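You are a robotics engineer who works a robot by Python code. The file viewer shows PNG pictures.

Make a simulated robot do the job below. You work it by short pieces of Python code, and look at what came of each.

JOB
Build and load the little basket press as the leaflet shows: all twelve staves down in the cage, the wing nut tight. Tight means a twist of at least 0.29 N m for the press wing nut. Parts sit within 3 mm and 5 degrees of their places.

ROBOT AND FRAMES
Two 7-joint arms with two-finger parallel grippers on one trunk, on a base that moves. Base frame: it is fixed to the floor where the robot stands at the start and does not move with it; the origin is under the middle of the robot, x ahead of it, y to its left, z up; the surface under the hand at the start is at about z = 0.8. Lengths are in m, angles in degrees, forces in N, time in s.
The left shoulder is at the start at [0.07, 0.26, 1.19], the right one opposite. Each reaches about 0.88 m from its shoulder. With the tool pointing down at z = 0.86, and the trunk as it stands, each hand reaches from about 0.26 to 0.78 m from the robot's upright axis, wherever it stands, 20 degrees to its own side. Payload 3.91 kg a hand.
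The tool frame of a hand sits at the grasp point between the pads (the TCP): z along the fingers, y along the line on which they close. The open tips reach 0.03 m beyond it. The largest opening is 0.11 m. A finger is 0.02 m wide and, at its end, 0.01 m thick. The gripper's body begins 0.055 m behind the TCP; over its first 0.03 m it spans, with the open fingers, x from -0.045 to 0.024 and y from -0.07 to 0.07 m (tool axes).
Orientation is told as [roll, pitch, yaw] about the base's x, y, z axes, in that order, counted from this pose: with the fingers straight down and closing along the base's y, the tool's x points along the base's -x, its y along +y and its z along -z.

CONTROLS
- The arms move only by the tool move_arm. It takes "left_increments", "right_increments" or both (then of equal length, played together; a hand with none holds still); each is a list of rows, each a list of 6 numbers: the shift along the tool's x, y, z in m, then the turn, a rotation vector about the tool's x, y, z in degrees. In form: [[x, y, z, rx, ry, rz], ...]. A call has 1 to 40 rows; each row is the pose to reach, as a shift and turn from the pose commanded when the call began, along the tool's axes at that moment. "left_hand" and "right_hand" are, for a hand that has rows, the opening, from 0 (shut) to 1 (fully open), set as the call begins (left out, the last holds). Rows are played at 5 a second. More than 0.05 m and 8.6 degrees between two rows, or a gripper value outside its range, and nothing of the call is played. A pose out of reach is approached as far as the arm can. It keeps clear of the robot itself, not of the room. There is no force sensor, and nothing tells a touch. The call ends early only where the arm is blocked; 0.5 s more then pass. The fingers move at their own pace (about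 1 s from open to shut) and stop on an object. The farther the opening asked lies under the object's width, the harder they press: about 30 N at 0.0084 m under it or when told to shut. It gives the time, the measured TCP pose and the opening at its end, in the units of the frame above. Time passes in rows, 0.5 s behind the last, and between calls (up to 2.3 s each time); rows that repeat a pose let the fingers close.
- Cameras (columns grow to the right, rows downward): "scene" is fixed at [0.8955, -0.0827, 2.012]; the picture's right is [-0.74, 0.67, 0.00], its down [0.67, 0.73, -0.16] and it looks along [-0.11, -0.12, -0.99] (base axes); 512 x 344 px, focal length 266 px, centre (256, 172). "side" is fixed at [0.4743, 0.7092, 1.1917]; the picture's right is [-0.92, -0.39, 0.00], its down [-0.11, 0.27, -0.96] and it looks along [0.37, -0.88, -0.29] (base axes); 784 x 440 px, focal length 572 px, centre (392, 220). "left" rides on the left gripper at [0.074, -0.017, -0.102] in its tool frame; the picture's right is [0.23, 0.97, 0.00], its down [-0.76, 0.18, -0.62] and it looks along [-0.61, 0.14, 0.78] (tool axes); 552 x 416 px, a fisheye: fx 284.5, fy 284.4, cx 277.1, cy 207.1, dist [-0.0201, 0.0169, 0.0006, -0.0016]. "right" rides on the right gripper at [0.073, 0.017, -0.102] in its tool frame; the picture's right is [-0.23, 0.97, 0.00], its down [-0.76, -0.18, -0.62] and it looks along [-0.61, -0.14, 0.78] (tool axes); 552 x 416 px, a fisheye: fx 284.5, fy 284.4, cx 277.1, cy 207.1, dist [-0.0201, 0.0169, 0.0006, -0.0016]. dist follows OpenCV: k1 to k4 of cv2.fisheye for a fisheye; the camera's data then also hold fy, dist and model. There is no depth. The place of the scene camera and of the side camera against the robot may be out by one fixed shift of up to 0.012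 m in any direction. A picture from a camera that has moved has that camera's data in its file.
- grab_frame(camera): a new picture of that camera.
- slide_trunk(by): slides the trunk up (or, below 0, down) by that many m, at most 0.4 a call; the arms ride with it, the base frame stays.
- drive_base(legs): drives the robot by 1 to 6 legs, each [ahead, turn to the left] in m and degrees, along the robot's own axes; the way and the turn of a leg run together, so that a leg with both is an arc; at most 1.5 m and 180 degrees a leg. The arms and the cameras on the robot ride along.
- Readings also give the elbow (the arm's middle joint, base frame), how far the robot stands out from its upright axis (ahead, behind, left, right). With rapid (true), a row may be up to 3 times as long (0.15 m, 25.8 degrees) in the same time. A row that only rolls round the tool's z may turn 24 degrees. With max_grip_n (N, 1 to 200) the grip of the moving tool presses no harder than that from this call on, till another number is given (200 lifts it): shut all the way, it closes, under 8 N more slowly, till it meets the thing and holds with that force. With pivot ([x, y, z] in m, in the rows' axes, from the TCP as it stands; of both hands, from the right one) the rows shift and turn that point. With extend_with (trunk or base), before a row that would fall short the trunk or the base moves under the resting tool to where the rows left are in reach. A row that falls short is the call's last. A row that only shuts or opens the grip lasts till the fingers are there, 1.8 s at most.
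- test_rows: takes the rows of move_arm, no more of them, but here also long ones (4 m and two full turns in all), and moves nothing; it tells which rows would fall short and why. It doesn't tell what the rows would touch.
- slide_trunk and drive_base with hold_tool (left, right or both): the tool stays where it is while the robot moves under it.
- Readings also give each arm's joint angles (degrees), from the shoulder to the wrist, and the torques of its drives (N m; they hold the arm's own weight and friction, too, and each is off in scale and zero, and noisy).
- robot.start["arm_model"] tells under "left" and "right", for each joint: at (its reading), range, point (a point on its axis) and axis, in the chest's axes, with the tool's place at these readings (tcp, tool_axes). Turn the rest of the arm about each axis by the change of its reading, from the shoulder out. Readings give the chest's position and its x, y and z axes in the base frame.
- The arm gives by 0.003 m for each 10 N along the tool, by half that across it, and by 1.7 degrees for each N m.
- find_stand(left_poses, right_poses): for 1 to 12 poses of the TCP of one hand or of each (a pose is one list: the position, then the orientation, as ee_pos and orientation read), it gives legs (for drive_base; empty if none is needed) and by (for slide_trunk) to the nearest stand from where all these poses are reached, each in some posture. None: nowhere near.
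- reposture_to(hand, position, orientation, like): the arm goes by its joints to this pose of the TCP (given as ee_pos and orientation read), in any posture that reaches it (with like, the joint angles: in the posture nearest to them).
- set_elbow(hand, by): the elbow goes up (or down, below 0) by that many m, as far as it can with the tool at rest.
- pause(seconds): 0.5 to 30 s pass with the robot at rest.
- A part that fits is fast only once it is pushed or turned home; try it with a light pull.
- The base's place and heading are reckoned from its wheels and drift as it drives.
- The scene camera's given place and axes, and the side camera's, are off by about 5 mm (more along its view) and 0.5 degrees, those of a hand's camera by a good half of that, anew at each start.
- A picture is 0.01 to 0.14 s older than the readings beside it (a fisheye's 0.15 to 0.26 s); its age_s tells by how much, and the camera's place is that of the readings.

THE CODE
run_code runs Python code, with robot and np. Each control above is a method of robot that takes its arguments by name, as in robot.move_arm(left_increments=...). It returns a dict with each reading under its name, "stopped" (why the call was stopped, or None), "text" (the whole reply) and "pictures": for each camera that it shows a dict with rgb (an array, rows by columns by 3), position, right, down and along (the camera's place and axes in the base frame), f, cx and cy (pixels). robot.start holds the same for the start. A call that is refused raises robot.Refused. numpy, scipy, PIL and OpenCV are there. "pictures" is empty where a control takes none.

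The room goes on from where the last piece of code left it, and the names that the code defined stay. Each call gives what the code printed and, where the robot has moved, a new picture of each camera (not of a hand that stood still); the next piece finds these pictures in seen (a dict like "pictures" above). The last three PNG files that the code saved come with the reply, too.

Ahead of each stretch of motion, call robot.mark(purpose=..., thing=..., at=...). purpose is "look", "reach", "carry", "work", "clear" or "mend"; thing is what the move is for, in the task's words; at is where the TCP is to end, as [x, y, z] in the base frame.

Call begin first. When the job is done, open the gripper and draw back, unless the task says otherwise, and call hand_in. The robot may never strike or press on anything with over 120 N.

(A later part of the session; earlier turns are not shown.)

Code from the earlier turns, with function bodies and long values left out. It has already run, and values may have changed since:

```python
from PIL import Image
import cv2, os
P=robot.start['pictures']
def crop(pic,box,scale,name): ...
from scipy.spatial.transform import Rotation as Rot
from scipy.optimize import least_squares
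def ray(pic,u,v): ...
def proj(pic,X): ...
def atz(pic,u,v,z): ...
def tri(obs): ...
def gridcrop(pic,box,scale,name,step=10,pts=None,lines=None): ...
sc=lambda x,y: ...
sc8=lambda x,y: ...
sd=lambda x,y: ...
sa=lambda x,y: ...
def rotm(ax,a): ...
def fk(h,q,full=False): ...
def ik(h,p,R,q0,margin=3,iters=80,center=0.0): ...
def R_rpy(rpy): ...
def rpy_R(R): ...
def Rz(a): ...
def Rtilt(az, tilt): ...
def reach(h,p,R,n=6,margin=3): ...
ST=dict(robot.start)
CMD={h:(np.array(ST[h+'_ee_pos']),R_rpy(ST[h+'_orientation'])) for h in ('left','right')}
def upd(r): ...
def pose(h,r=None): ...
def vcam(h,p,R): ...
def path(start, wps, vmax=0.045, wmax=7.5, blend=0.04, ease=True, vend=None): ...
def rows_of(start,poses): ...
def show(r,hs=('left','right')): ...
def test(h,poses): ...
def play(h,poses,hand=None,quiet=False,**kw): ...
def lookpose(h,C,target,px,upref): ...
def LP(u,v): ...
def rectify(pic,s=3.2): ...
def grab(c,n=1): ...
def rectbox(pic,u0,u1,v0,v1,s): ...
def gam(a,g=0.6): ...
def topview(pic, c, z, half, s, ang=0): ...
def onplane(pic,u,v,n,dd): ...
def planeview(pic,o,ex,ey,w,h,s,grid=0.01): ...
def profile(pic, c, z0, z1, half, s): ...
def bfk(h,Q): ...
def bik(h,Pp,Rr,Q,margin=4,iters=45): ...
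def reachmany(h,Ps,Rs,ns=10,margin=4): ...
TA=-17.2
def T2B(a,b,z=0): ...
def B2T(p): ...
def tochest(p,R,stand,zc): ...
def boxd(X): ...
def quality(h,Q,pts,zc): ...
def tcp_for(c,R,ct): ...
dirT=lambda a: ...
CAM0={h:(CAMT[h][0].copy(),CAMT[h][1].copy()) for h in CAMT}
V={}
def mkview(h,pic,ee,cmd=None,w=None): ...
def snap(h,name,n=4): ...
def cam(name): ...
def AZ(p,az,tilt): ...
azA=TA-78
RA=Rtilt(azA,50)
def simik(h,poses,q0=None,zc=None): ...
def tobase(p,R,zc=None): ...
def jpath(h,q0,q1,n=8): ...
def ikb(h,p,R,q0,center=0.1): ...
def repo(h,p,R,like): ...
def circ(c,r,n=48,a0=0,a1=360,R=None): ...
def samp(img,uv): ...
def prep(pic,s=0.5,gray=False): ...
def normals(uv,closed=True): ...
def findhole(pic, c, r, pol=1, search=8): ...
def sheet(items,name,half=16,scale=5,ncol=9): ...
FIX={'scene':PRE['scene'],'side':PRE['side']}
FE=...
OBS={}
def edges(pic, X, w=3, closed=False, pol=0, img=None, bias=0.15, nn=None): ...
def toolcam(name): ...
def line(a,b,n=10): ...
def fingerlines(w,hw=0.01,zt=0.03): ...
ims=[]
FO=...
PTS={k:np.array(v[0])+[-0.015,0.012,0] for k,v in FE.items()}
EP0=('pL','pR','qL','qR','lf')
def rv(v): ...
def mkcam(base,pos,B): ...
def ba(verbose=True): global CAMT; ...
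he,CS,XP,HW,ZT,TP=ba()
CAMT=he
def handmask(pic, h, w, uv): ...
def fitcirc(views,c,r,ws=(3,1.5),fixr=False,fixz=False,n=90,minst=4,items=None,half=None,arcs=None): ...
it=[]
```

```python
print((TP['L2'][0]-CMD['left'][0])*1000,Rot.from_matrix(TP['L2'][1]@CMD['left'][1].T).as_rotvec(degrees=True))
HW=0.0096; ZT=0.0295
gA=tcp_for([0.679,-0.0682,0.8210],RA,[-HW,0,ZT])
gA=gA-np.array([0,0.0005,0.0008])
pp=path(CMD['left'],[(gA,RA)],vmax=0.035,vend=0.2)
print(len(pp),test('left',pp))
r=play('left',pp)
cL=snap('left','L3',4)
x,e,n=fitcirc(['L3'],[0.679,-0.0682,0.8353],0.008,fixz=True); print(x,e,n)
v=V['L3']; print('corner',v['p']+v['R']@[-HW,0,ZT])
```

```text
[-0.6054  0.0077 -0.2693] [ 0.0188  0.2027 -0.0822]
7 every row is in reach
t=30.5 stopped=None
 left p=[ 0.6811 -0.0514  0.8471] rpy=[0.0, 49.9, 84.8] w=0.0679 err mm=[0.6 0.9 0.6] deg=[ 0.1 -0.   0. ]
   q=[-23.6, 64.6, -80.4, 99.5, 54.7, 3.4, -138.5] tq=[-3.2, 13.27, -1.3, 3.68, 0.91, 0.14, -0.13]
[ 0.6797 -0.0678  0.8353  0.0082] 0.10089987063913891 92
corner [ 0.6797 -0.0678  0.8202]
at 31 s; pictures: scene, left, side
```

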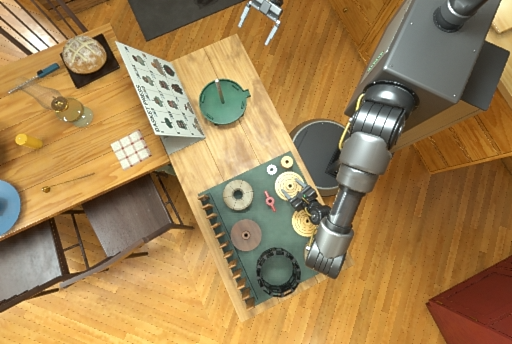

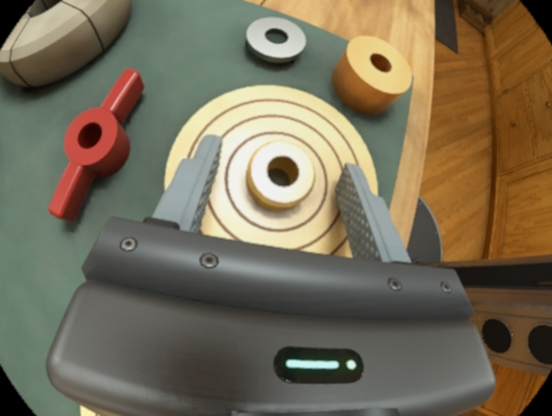

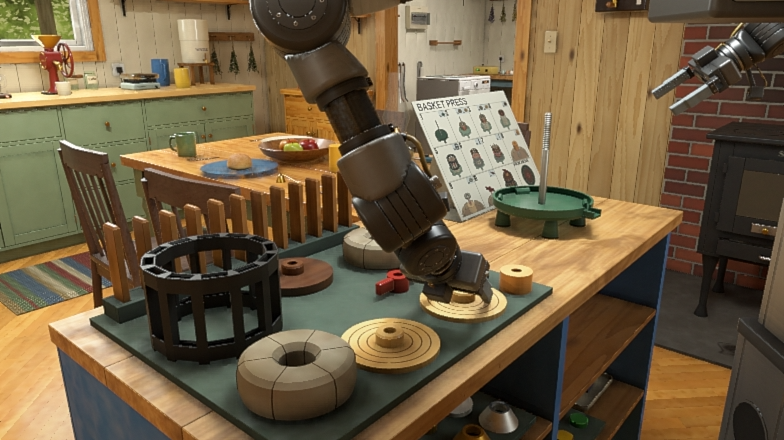

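```python
def grip(h,val,n=1,**kw):
    return play(h,[CMD[h]]*n,hand=val,**kw)
r=grip('left',0.0)
cL=snap('left','L4',3)
post=np.array([0.6383,-0.5573,0]); PTOP=1.0498; FLOOR=0.8491
CT=np.array([-HW,0,ZT])
def CP(c,az,tilt,ct=CT): R=Rtilt(az,tilt); return (tcp_for(c,R,ct),R)
azP=-105
u=lambda az: np.array([np.cos(np.radians(az)),np.sin(np.radians(az)),0])
wps=[CP([0.682,-0.07,0.89],azA,50),CP([0.76,-0.20,0.96],-100,50),CP([0.75,-0.35,1.03],-105,50),CP(post-0.11*u(azP)+[0,0,1.075],azP,50)]
pp=path(CMD['left'],wps,blend=0.06,vmax=0.04)
nxt=[CP(post+[0,0,1.075],azP,50),CP(post+[0,0,0.96],azP,50),CP(post+[0,0,0.86],azP,50)]
print(len(pp),test('left',pp+nxt))
q=simik('left',pp[1::2]+nxt)
```

```text
t=31.7 stopped=None
 left p=[ 0.6813 -0.0514  0.8471] rpy=[0.0, 50.0, 84.9] w=0.0361 err mm=[0.8 0.9 0.6] deg=[-0.   0.   0.1]
   q=[-23.6, 64.6, -80.4, 99.5, 54.6, 3.5, -138.4] tq=[-4.03, 13.3, -1.68, 3.97, 1.03, 0.15, -0.16]
15 every row is in reach
[ 0.686 -0.06   0.898] [ -26.   72.  -80.  111.   56.    1. -142.] 0.0 elbow z 1.27
[ 0.718 -0.111  0.947] [ -19.   81.  -79.  119.   49.   -2. -139.] 0.0 elbow z 1.32
[ 0.752 -0.174  0.981] [  -9.   88.  -74.  122.   36.   -5. -131.] 0.0 elbow z 1.36
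[ 0.759 -0.245  1.015] [   0.   89.  -65.  124.   18.  -10. -123.] 0.0 elbow z 1.37
[ 0.751 -0.317  1.048] [  11.   84.  -54.  125.   -3.  -15. -115.] 0.0 elbow z 1.34
[ 0.715 -0.381  1.077] [  22.   74.  -47.  127.  -24.  -24. -106.] 0.0 elbow z 1.29
[ 0.678 -0.427  1.098] [ 33.  64. -49. 128. -37. -31. -97.] 0.0 elbow z 1.26
[ 0.643 -0.541  1.101] [ 50.  47. -58. 112. -44. -33. -95.] 0.0 elbow z 1.24
[ 0.643 -0.541  0.986] [  40.   44.  -65.   99.  -22.  -29. -114.] 0.0 elbow z 1.19
[ 0.643 -0.541  0.886] [  37.   38.  -75.   83.   -8.  -18. -121.] 0.0 elbow z 1.16
at 32 s; pictures: scene, left, side
```

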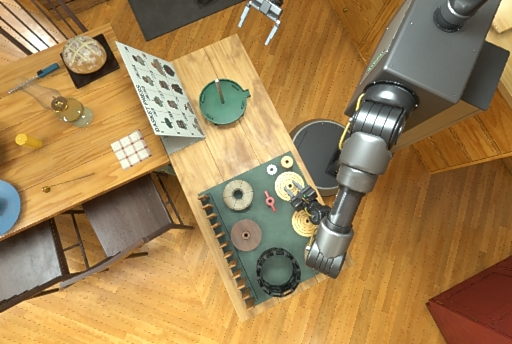

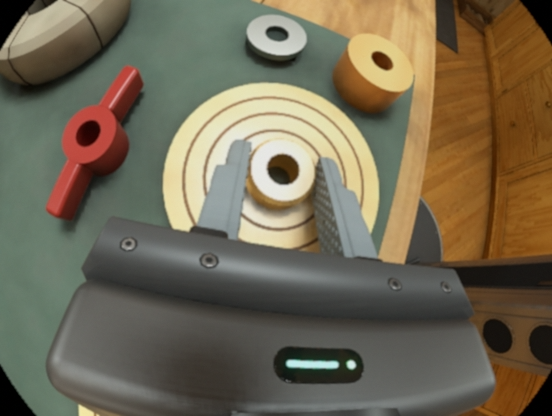

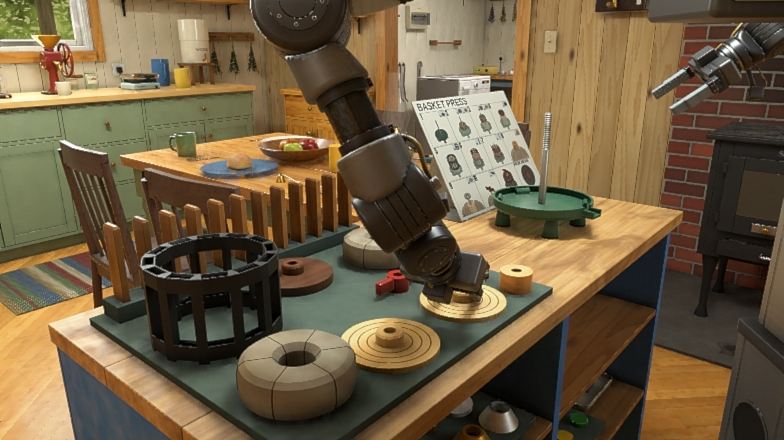

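```python
for i in range(3):
    g=robot.grab_frame(camera='left'); pc=g['pictures']['left']; print({k:v for k,v in g.items() if k not in('pictures',)} if i==0 else '',pc['age_s'],pc['position'])
cL=snap('left','L4b',4)
for vn in('L3','L4','L4b'):
    c=cam(vn); print(vn,[np.round(findhole(c,XP[f],0.008,1,5)[0],2) for f in('washer','spacer','nut','discA')],[np.round(proj(c,XP[f]),2) for f in('washer','spacer','nut','discA')])
c=dict(cam('L4')); c['rgb']=seen['left']['rgb']; print([np.round(findhole(c,XP[f],0.008,1,5)[0],2) for f in('washer','spacer','nut','discA')])
print(os.listdir('pics')[-10:])
```

```text
{'stopped': None, 'text': 'taken', 'taken': ''} 0.163 [ 0.7016 -0.0226  0.9684]
 0.163 [ 0.7016 -0.0226  0.9684]
 0.163 [ 0.7016 -0.0226  0.9684]
L3 [array([276.11,  35.49]), array([380.48,  62.23]), array([ 89.1 , 134.84]), array([282.69, 170.62])] [array([276.73,  33.  ]), array([382.72,  60.61]), array([ 85.41, 133.26]), array([284.09, 170.12])]
L4 [array([276.67,  33.11]), array([381.97,  60.16]), array([ 87.4 , 132.73]), array([282.91, 168.6 ])] [array([277.1 ,  33.23]), array([383.01,  60.93]), array([ 85.74, 133.21]), array([284.46, 170.29])]
L4b [array([276.67,  33.12]), array([381.96,  60.15]), array([ 87.4 , 132.73]), array([282.92, 168.6 ])] [array([277.1 ,  33.23]), array([383.01,  60.93]), array([ 85.74, 133.21]), array([284.46, 170.29])]
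[array([276.67,  33.12]), array([381.95,  60.15]), array([ 87.38, 132.74]), array([282.93, 168.62])]
['010_right.png', '001_scene.json', '125_left.png', '119_left.json', '000_right.json', '000_side.png', '102_side.png', '008_right.png', '120_left.json', '017_right.png']
at 32 s; pictures: none, as the robot has not moved
```

```python
def tail(pp,start=None,f=0.06):
    a=pp[-2] if len(pp)>1 else start; b=pp[-1]
    m=(b[0]+(a[0]-b[0])*f,rv(f*Rot.from_matrix(a[1]@b[1].T).as_rotvec())@b[1])
    return pp[:-1]+[m,b]
for f in('washer','spacer','nut'): OBS[('L4',f)]=findhole(cam('L4'),XP[f],0.008,1,5)[0]
robot.mark(purpose='carry',thing='first press disc',at=list(nxt[-1][0]))
r=play('left',tail(pp))
cL=snap('left','L5',4); cR=snap('right','R5',4)
```

```text
t=35.1 stopped=None
 left p=[ 0.6697 -0.4354  1.1006] rpy=[0.1, 49.7, 75.2] w=0.0360 err mm=[-1.3 -0.2 -0.7] deg=[ 0.3 -0.   0.1]
   q=[35.7, 62.3, -49.5, 127.3, -39.9, -32.3, -94.9] tq=[12.22, 9.92, 6.77, 4.33, 1.76, -0.13, -0.17]
at 35 s; pictures: scene, left, side
```

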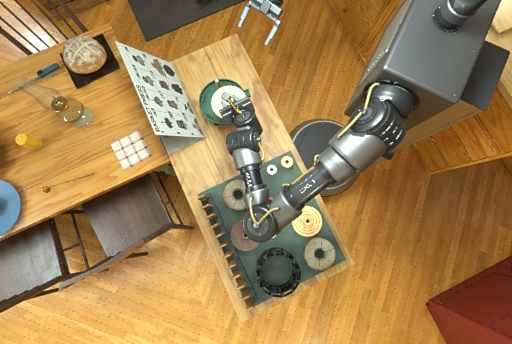

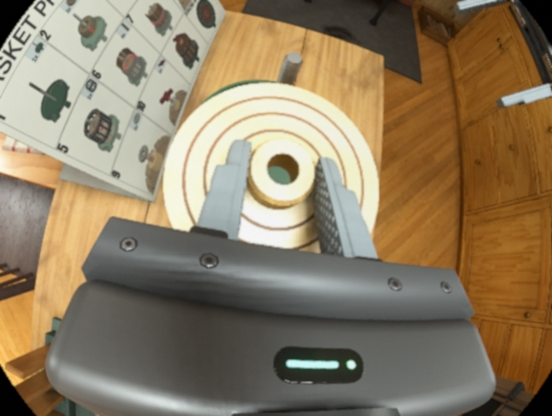

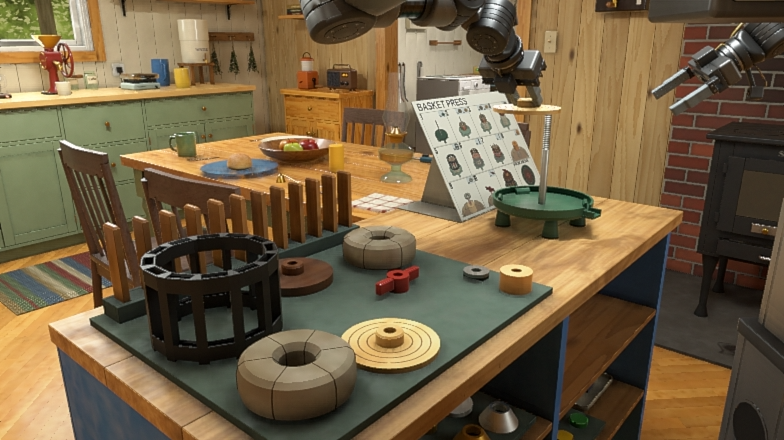

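```python
def axR(tx,ty): return rv([np.radians(tx),np.radians(ty),0])
def fitbody(views,c,circles,tilt=(0,0),ws=(4,2,1.2),n=72,minst=4,draw=None,prior=(5e-3,5e-3,5e-3,3,3),arcs=None):
    # circles: (r,dz) about the body's axis; returns centre and tilt (deg about base x,y)
    x0=np.r_[c,tilt].astype(float); x=x0.copy(); pics=[cam(v) if v in V else FIX2[v] for v in views]; imgs=[prep(p) for p in pics]
    def pts(y,rr,dz): R=axR(y[3],y[4]); return circ(y[:3]+R[:,2]*dz,rr,n,R=R)
    for w in ws:
        E=[]
        for k,(vn,pic,img) in enumerate(zip(views,pics,imgs)):
            az=np.degrees(np.arctan2(*(pic['position'][:2]-x[:2])[::-1])); da=np.abs((np.arange(n)*360/n-az+180)%360-180)
            for cc in (circles[k] if isinstance(circles[0],list) else circles):
                rr,dz=cc[:2]; q,nn,st=edges(pic,pts(x,rr,dz),w,True,img=img); ok=st>minst
                if len(cc)>2: ok&=(da>=cc[2])&(da<=cc[3])
                if vn in V: ok&=~handmask(pic,V[vn]['h'],V[vn]['w'],q)
                E.append((k,pic,rr,dz,q,nn,ok))
        def res(y): return np.concatenate([((proj(pic,pts(y,rr,dz))-q)*nn).sum(1)[ok] for k,pic,rr,dz,q,nn,ok in E]+[0.6*(y-x0)/prior])
        o=least_squares(res,x,loss='cauchy',f_scale=0.4,x_scale=[1e-3]*3+[1,1]); x=o.x
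    if draw:
        for k,pic in enumerate(pics):
            q=np.vstack([e[4][e[6]] for e in E if e[0]==k]+[proj(pic,x[:3])[None]]); lo=np.maximum(q.min(0)-25,0).astype(int); hi=np.minimum(q.max(0)+25,pic['rgb'].shape[1::-1]).astype(int)
            gridcrop(pic,(lo[0],lo[1],hi[0],hi[1]),min(8,1000/max(hi-lo)),draw[k],0,pts=q,lines=[proj(pic,pts(x,e[2],e[3])) for e in E if e[0]==k])
    return x,np.median(np.abs(o.fun)),len(o.fun)
FIX2={n:CS[n] for n in FIX}
v=V['L5']; c0=v['p']+v['R']@CT
DISC=[(0.0661,0),(0.0081,0.016)]
x,e,n=fitbody(['L5'],c0-[0,0,0.002],DISC,draw=['a.png']); print('corner',c0,'disc',x,e,n)
gridcrop(cam('L5'),(265,40,320,95),14,'b.png',10,lines=[proj(cam('L5'),circ(post+[0,0,z],rr)) for z,rr in((PTOP,0.0055),(PTOP-0.002,0.007))])
gridcrop(cam('R5'),(220,100,440,240),6,'c.png',20,lines=[proj(cam('R5'),circ(x[:3],0.0661)),proj(cam('R5'),circ(post+[0,0,PTOP],0.006))])
```

```text
corner [ 0.666  -0.4507  1.0739] disc [ 0.6651 -0.4527  1.0712  0.5592 -0.087 ] 0.1543545521173258 103
at 35 s; pictures: a.png, b.png, c.png
```

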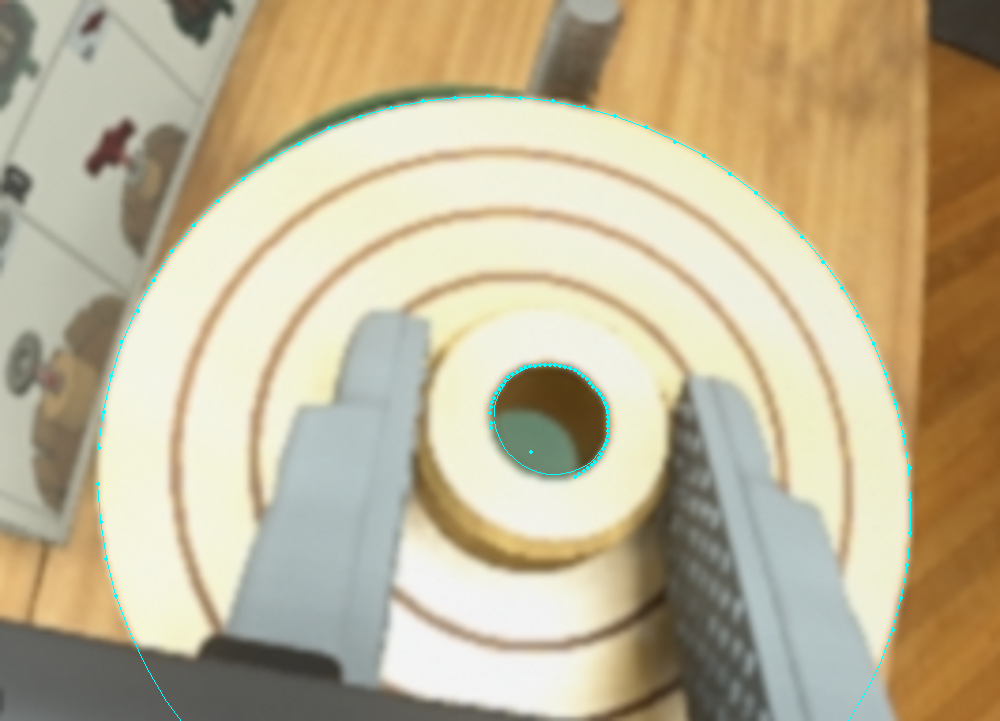

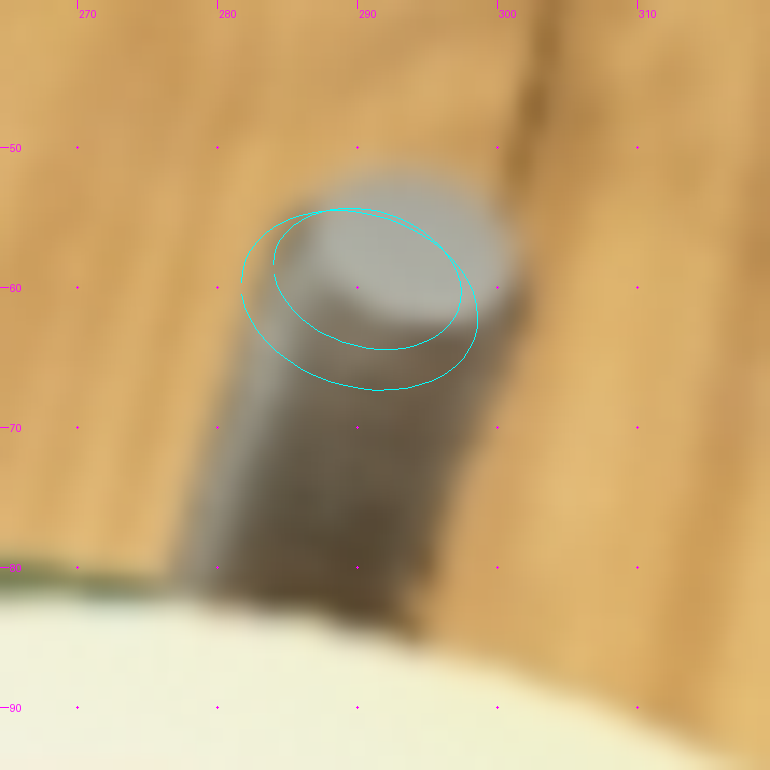

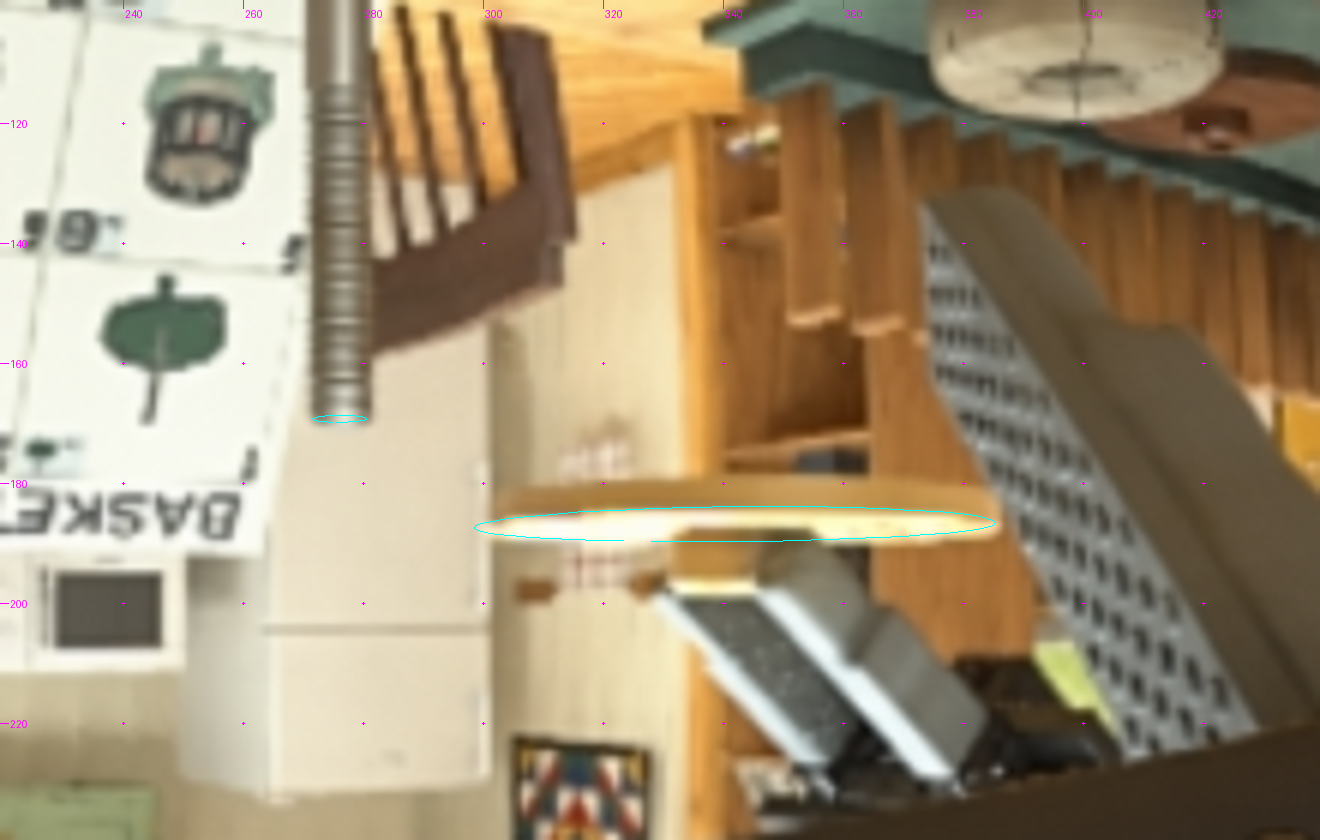

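```python
uvp,s,scv,cur=findhole(cam('L5'),post+[-0.002,-0.002,PTOP],0.006,-1,3); print(uvp,s,scv)
uvp=np.array([294.0,56.9])
print('post in L5 at z',[atz(cam('L5'),*uvp,z)-post for z in (PTOP,PTOP+0.001)])
xr,e,n=fitbody(['R5'],x[:3]+[0.002,0.002,0],[(0.0661,0,95,180),(0.0661,-0.006,0,85),(0.0183,0.014,80,100)],draw=['a.png'],ws=(2.5,1.5),prior=(3e-3,3e-3,3e-3,1,1)); print(xr,e,n,(xr-x)[:3]*1000)
FIX2['side']=dict(CS['side'],rgb=grab('side',4)['rgb'])
gridcrop(FIX2['side'],(480,80,580,130),12,'b.png',10,lines=[proj(FIX2['side'],circ(x[:3],0.0661)),proj(FIX2['side'],circ(post+[0,0,PTOP],0.006))])
print(V['L5']['p'],V['L5']['ee'][0],CMD['left'][0], tobase(*fk('left',ST['left_joint angles']))[0])
```

```text
[294.1467  57.884 ] 0.9185181443497361 3.608672180700232
post in L5 at z [array([-0.0031, -0.0029,  1.0498]), array([-0.0027, -0.002 ,  1.0508])]
[ 0.6653 -0.449   1.0715  0.8261 -0.9718] 0.2868255760636478 66 [0.1969 3.6788 0.2702]
[ 0.6703 -0.435   1.1003] [ 0.6697 -0.4354  1.1006] [ 0.671  -0.4352  1.1013] [ 0.6704 -0.4356  1.1008]
at 35 s; pictures: a.png, b.png
```

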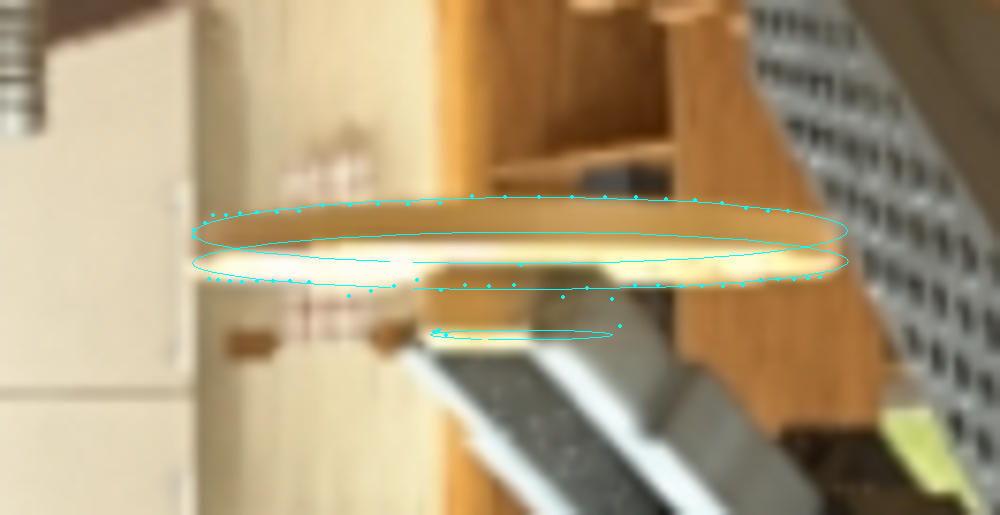

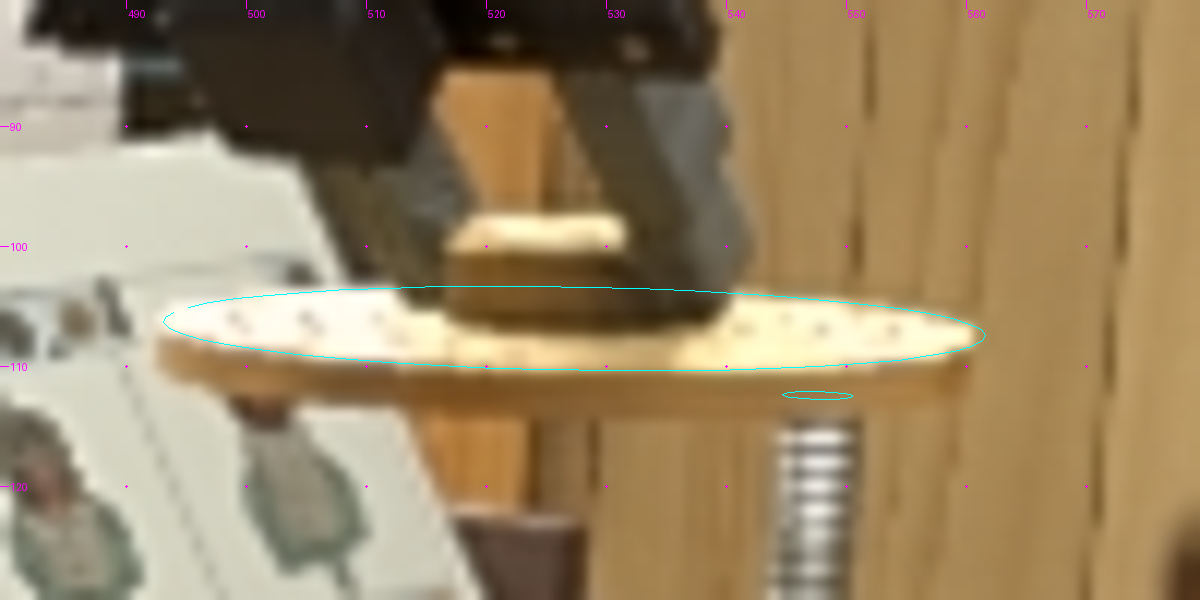

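```python
def rel(h,d,dR=None,**kw):
    tgt=(CMD[h][0]+np.array(d,float),CMD[h][1] if dR is None else dR@CMD[h][1]); return path(CMD[h],[tgt],**kw)
postL=post+[-0.0028,-0.0031,0]
d=np.r_[(postL-x[:3])[:2],-0.009]
r=play('left',tail(rel('left',d,vmax=0.035)))
cL=snap('left','L6',4); cR=snap('right','R6',4)
v=V['L6']; c0=v['p']+v['R']@CT
x6,e,n=fitbody(['L6'],c0-[0.001,0.002,0.002],DISC); print('corner',c0,'disc',x6,e,n)
gridcrop(cL,(255,140,310,200),14,'a.png',10,lines=[proj(cL,circ(np.r_[x6[:2],PTOP],0.0055)),proj(cL,circ(x6[:3]-[0,0,0.006],0.008))])
gridcrop(cR,(215,150,340,215),10,'b.png',10,lines=[proj(cR,circ(np.r_[post[:2],x6[2]],0.0661)),proj(cR,circ(np.r_[post[:2],x6[2]+0.014],0.0183))])
FIX2['side']=dict(CS['side'],rgb=grab('side',4)['rgb'])
gridcrop(FIX2['side'],(500,85,600,135),12,'c.png',10,lines=[proj(FIX2['side'],circ(np.r_[post[:2],x6[2]],0.0661))])
```

```text
t=36.7 stopped=None
 left p=[ 0.6416 -0.5421  1.0928] rpy=[0.2, 49.8, 75.1] w=0.0360 err mm=[0.1 0.8 0.5] deg=[ 0.2  0.1 -0.1]
   q=[45.6, 45.5, -52.1, 110.6, -46.1, -34.2, -97.3] tq=[16.65, 6.08, 7.18, 5.03, 1.75, -0.12, -0.11]
corner [ 0.6371 -0.5577  1.0663] disc [ 0.6361 -0.5597  1.0635  0.5091 -0.2258] 0.11252945104342671 100
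at 37 s; pictures: scene, left, side, a.png, b.png, c.png
```

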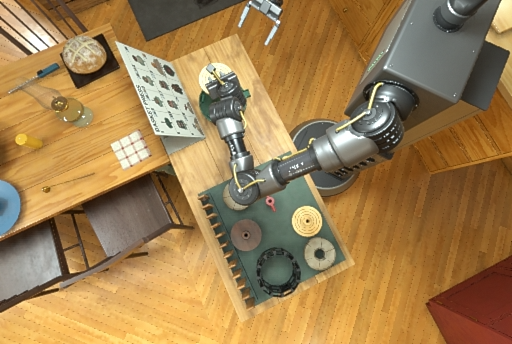

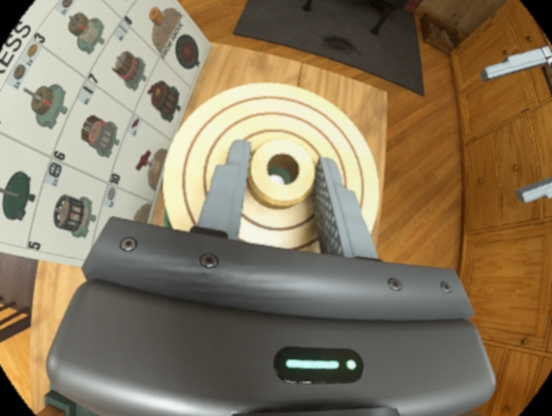

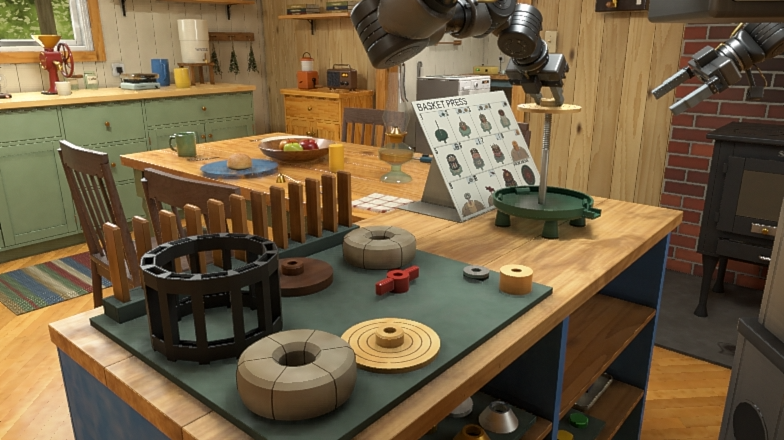

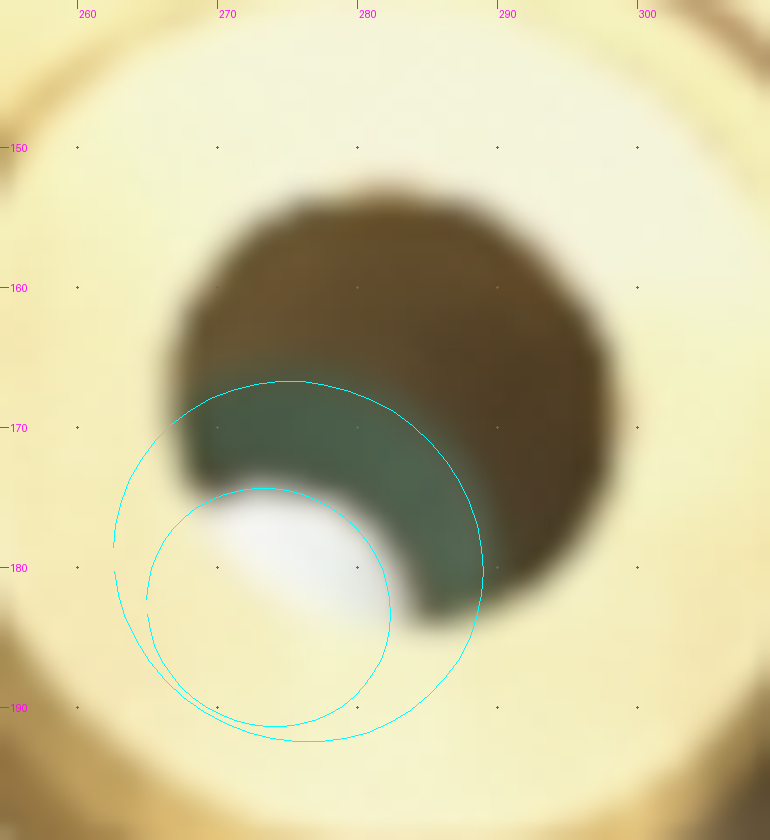

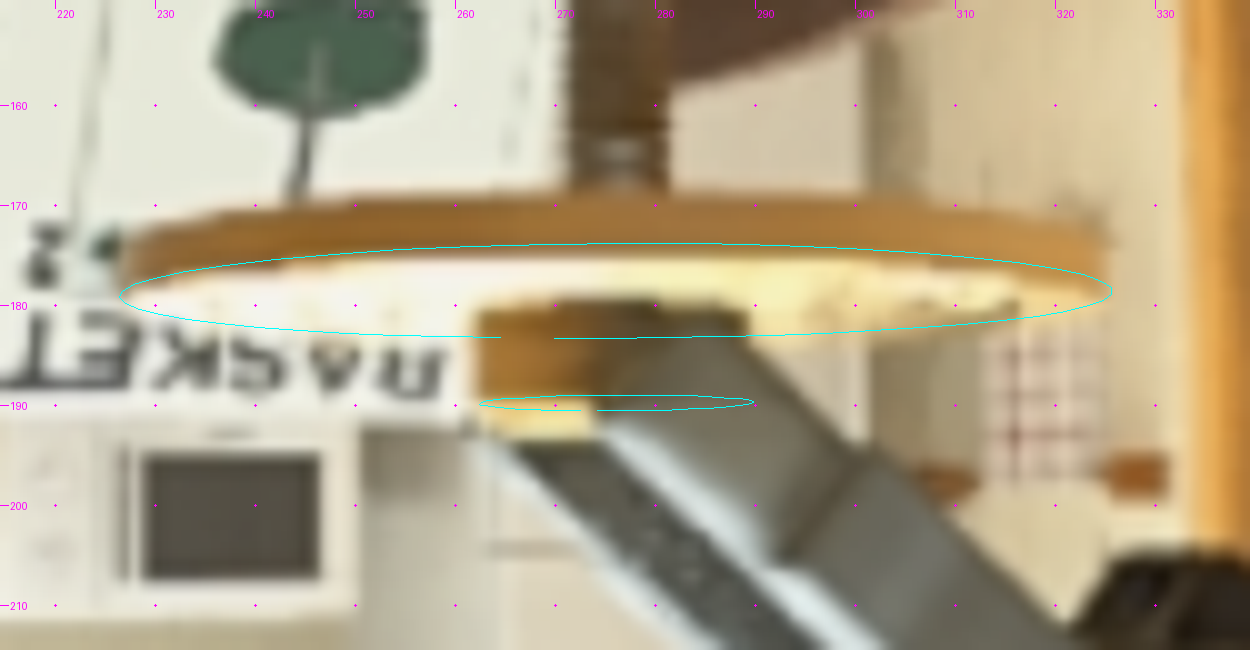

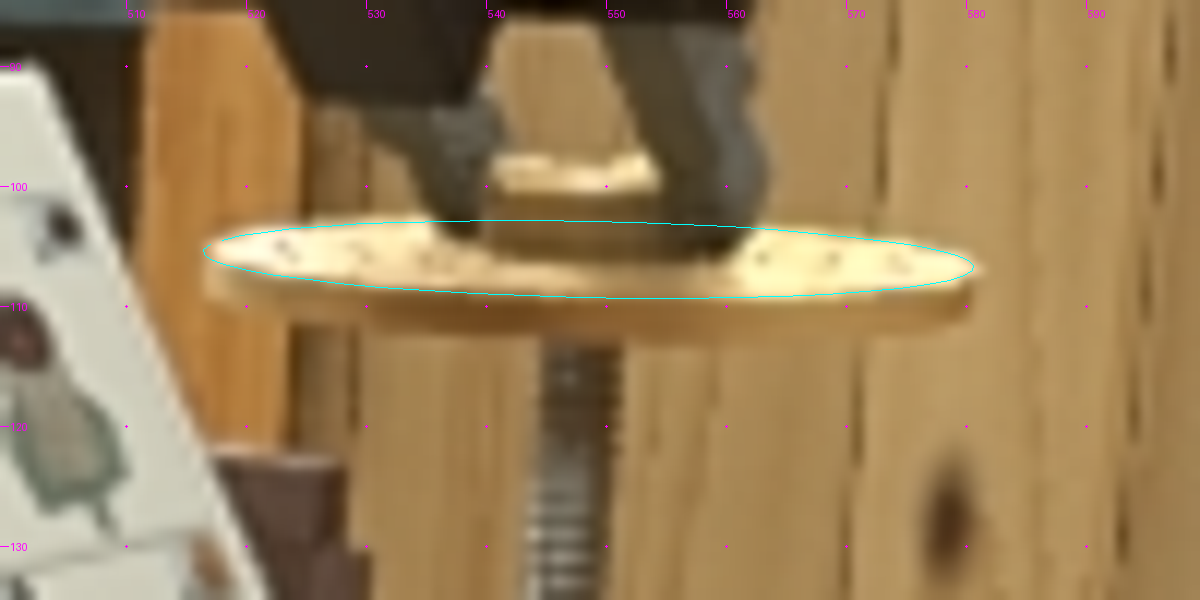

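```python
def downpath(h,steps,dxy=(0,0)):
    p,R=CMD[h]; s=np.cumsum(steps); return [(p+np.r_[np.array(dxy)*z/s[-1],-z],R) for z in s]
r=play('left',downpath('left',[.004,.005,.006,.008,.012,.02,.025,.02,.008,.0016,.0004]))
cL=snap('left','L7',4); cR=snap('right','R7',4)
v=V['L7']; c0=v['p']+v['R']@CT
x7,e,n=fitbody(['L7'],c0-[0.001,0.002,0.002],[(0.0661,0),(0.0081,0.016,0,60)]); print('corner',c0,'disc',x7,e,n)
gridcrop(cL,(215,0,375,220),5,'a.png',10,lines=[proj(cL,circ(np.r_[x7[:2],PTOP],0.0055)),proj(cL,circ(x7[:3]+[0,0,0.016],0.007))])
gridcrop(cR,(190,0,400,240),5,'b.png',20,lines=[proj(cR,circ(np.r_[post[:2],x7[2]],0.0661)),proj(cR,circ(post+[0,0,PTOP],0.006))])
```

```text
t=39.0 stopped=None
 left p=[ 0.6404 -0.5431  0.9821] rpy=[0.2, 49.8, 75.1] w=0.0360 err mm=[-1.1 -0.2 -0.2] deg=[ 0.2  0.1 -0.1]
   q=[34.6, 41.7, -55.6, 98.2, -26.7, -29.4, -117.6] tq=[16.25, 6.71, 7.02, 5.65, 1.41, 0.18, -0.08]
corner [ 0.6364 -0.5582  0.9557] disc [ 0.6357 -0.5597  0.9526 -0.1496  0.3803] 0.0796523866773026 70
at 39 s; pictures: scene, left, side, a.png, b.png
```

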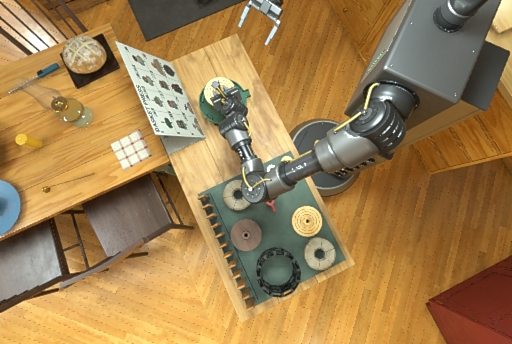

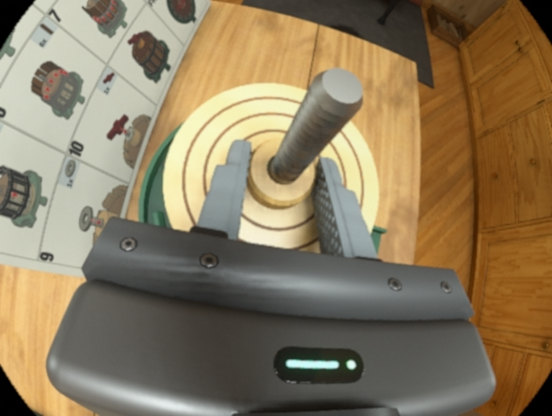

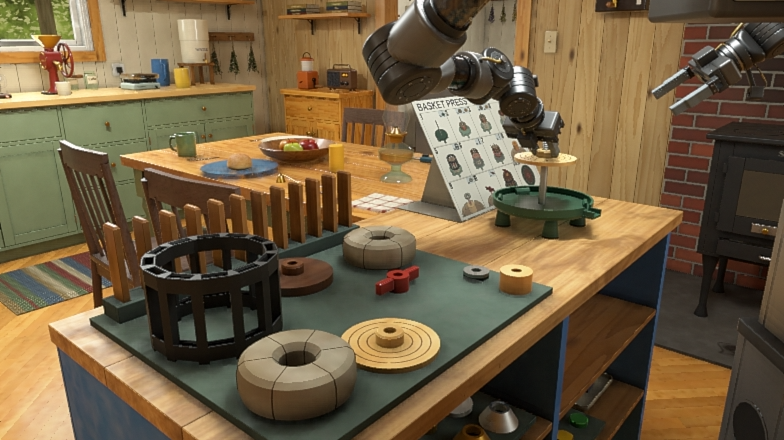

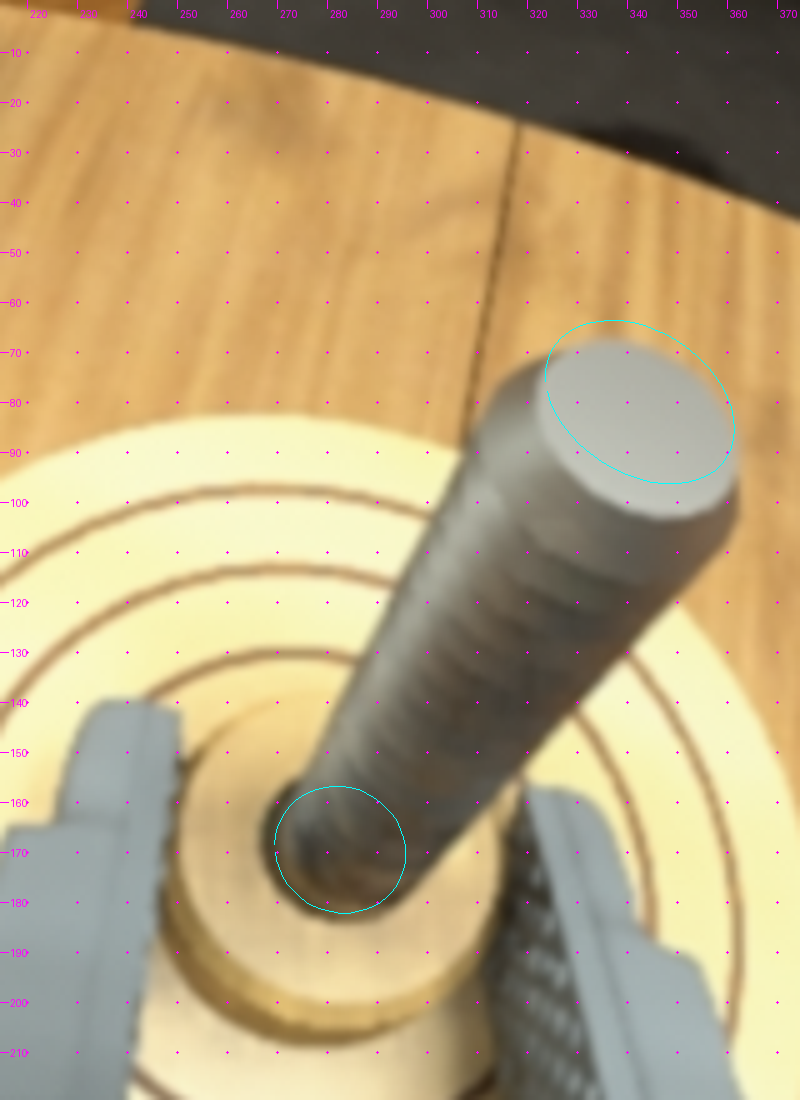

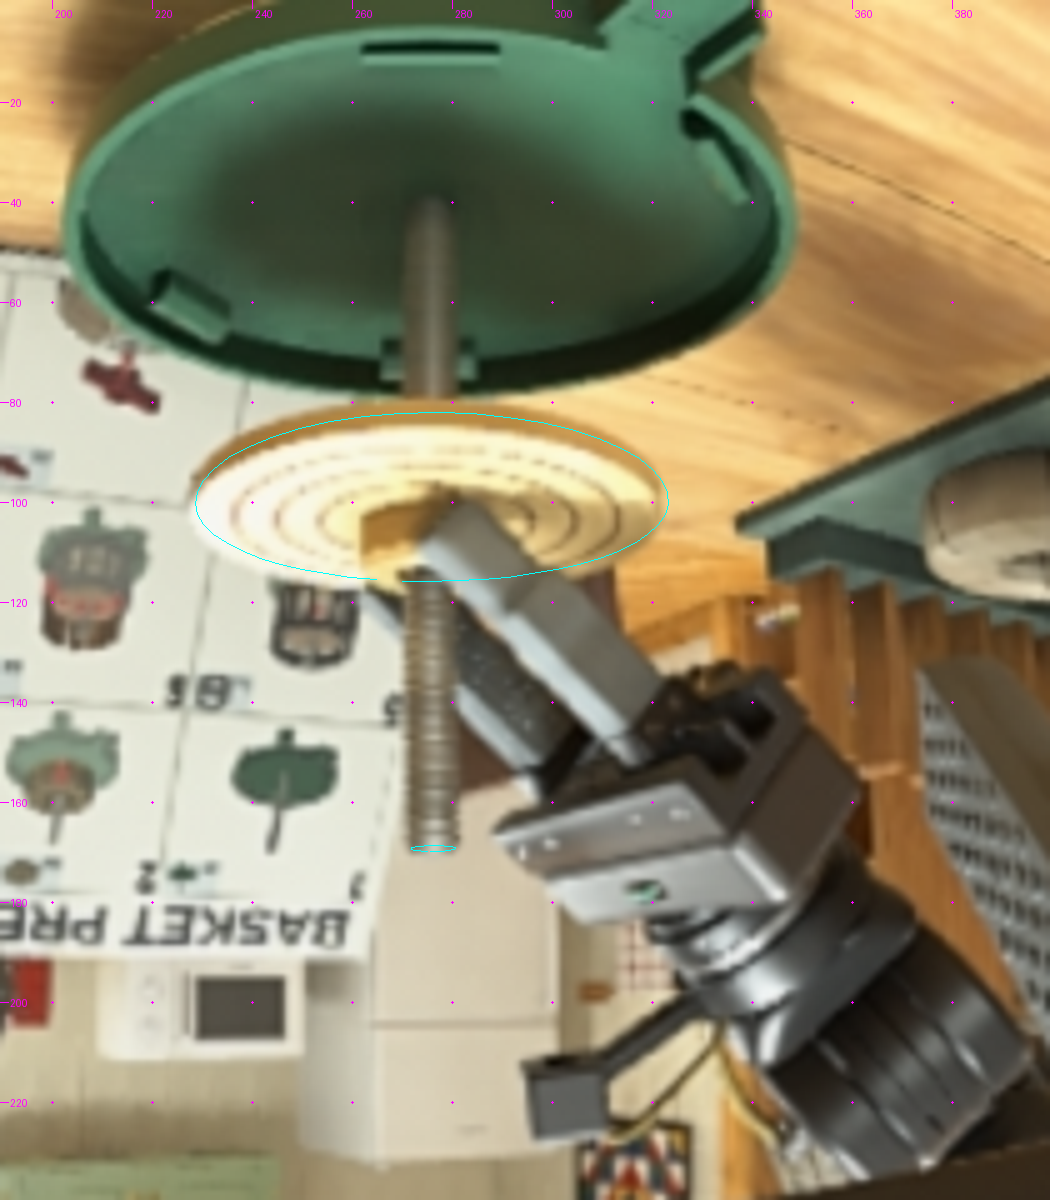

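```python
r=play('left',downpath('left',[.008,.018,.026,.022,.012,.006,.0035,.002,.0005]))
cL=snap('left','L8',4); cR=snap('right','R8',4)
v=V['L8']; c0=v['p']+v['R']@CT
x8,e,n=fitbody(['L8'],c0-[0.001,0.002,0.002],[(0.0661,0)],prior=(3e-3,3e-3,3e-3,.5,.5)); print('corner',c0,'disc',x8,e,n)
xr,e,n=fitbody(['R8'],np.r_[post[:2],0.857],[(0.0661,0)],prior=(1e-3,1e-3,3e-3,1,1)); print(xr,e,n)
gridcrop(cR,(190,0,400,150),6,'b.png',20,lines=[proj(cR,circ(np.r_[post[:2],FLOOR+0.008],0.0661)),proj(cR,circ(np.r_[post[:2],FLOOR],0.0661))])
```

```text
t=41.0 stopped=None
 left p=[ 0.6411 -0.5433  0.8848] rpy=[0.1, 49.8, 75.1] w=0.0360 err mm=[-0.4 -0.4  0.5] deg=[0.2 0.  0. ]
   q=[29.7, 35.6, -59.6, 82.0, -14.6, -19.5, -129.4] tq=[14.64, 5.88, 5.53, 6.19, 1.3, 0.23, -0.18]
corner [ 0.6369 -0.5585  0.8584] disc [ 0.6361 -0.5601  0.8555  0.0957 -0.0566] 0.06458172158970776 45
[ 0.6389 -0.5584  0.8588  0.2893 -0.0994] 0.08571009019882225 68
at 41 s; pictures: scene, left, side, b.png
```

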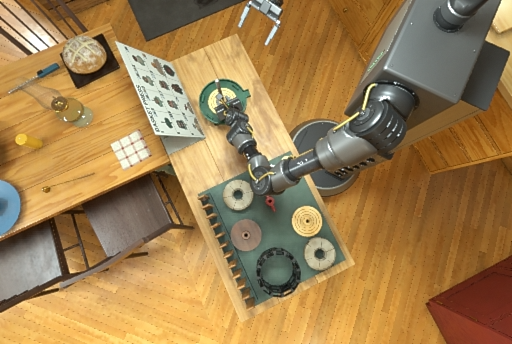

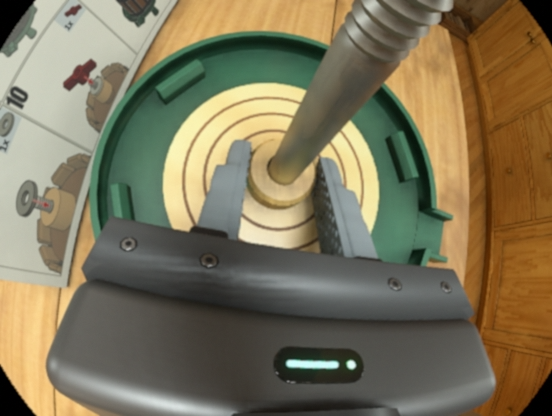

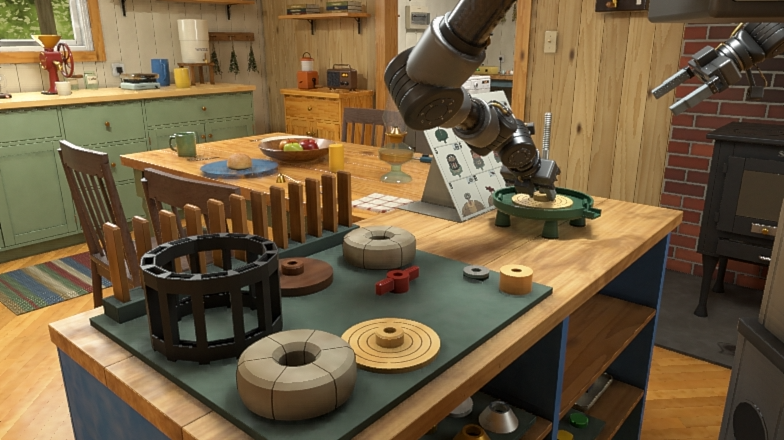

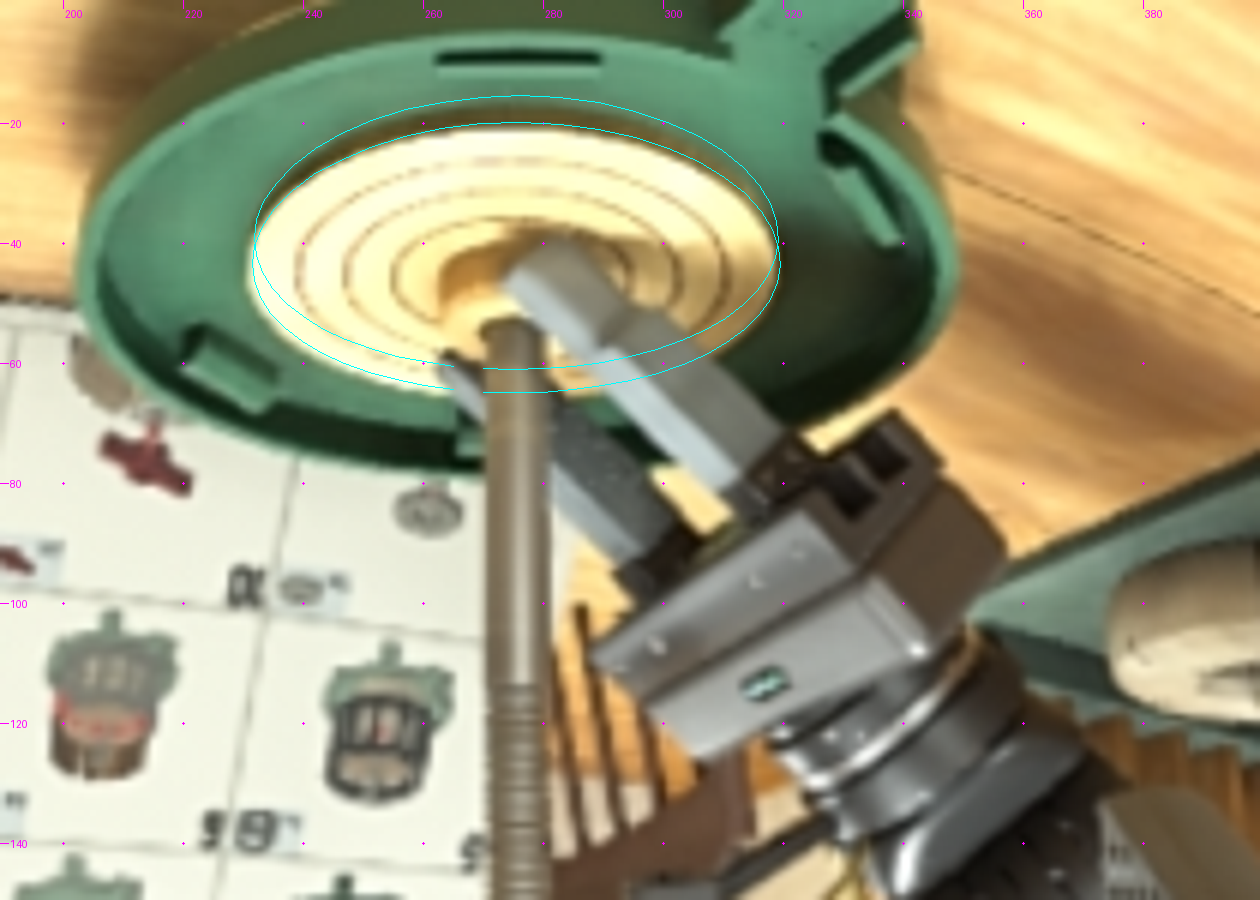

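```python
it=[]
print('bagB chamfer top',fitcirc(['side','pL','qL'],[0.7925,0.2225,0.856],0.028,items=it,ws=(3,2,1.5)))
print('bagA chamfer top',fitcirc(['side','L2','L0'],[0.8745,-0.195,0.858],0.028,items=it,ws=(3,2,1.5)))
sheet(it,'a.png',half=40,scale=3,ncol=6)
bagB=np.array([0.7925,0.2225,0.856])
TB=32
def bagpose(c,az,depth=0.025,tilt=TB,ymid=0.0423,sA=None):
    # c: centre of the bag's top; the bag's centre is on the tool's +y side
    R=Rtilt(az,tilt); t=np.radians(tilt)
    if sA is None: sA=((depth-0.0085)*np.tan(t)-2*HW*np.cos(t))/2
    return tcp_for(np.array(c)+sA*u(az)-[0,0,depth]-ymid*R[:,1],R,CT),R
azB=TA-25
pB,RB=bagpose(bagB,azB)
p0,R_=CMD['left']
wps=[(p0-0.07*R_[:,2],R_),AZ((0.72,-0.36,0.99),-100,40),AZ((0.82,-0.12,1.0),-75,30),AZ((0.81,0.12,1.0),-50,30),(pB+[0,0,0.085],RB)]
pp=path(CMD['left'],wps,blend=0.06)
print(len(pp),test('left',pp+[(pB,RB)]))
q=simik('left',pp[1::3]+[(pB,RB)])
```

```text
bagB chamfer top (array([0.791 , 0.2242, 0.8577, 0.0273]), np.float64(0.2397709437307638), 258)
bagA chamfer top (array([ 0.8747, -0.1957,  0.8577,  0.0274]), np.float64(0.12830562570406367), 265)
22 every row is in reach
[ 0.655 -0.5    0.919] [  31.   45.  -66.   95.  -12.  -23. -122.] 0.0 elbow z 1.16
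[ 0.704 -0.393  0.974] [  26.   64.  -61.  116.  -20.  -30. -110.] 0.0 elbow z 1.24
[ 0.755 -0.275  0.994] [  12.   82.  -59.  127.  -10.  -32. -104.] 0.0 elbow z 1.32
[ 0.805 -0.155  0.998] [  -2.   97.  -70.  129.   16.  -28. -103.] 0.0 elbow z 1.42
[ 0.816 -0.026  1.   ] [ -12.   99.  -93.  129.   50.  -22. -108.] 0.0 elbow z 1.43
[0.811 0.104 0.997] [ -29.   90. -105.  119.   79.  -16. -103.] 0.0 elbow z 1.38
[0.812 0.225 0.96 ] [-61.  75. -79.  95.  83. -14. -87.] 0.0 elbow z 1.34
[0.813 0.261 0.861] [-51.  61. -78.  69.  71. -12. -75.] 0.0 elbow z 1.27
at 41 s; pictures: scene, side, a.png
```

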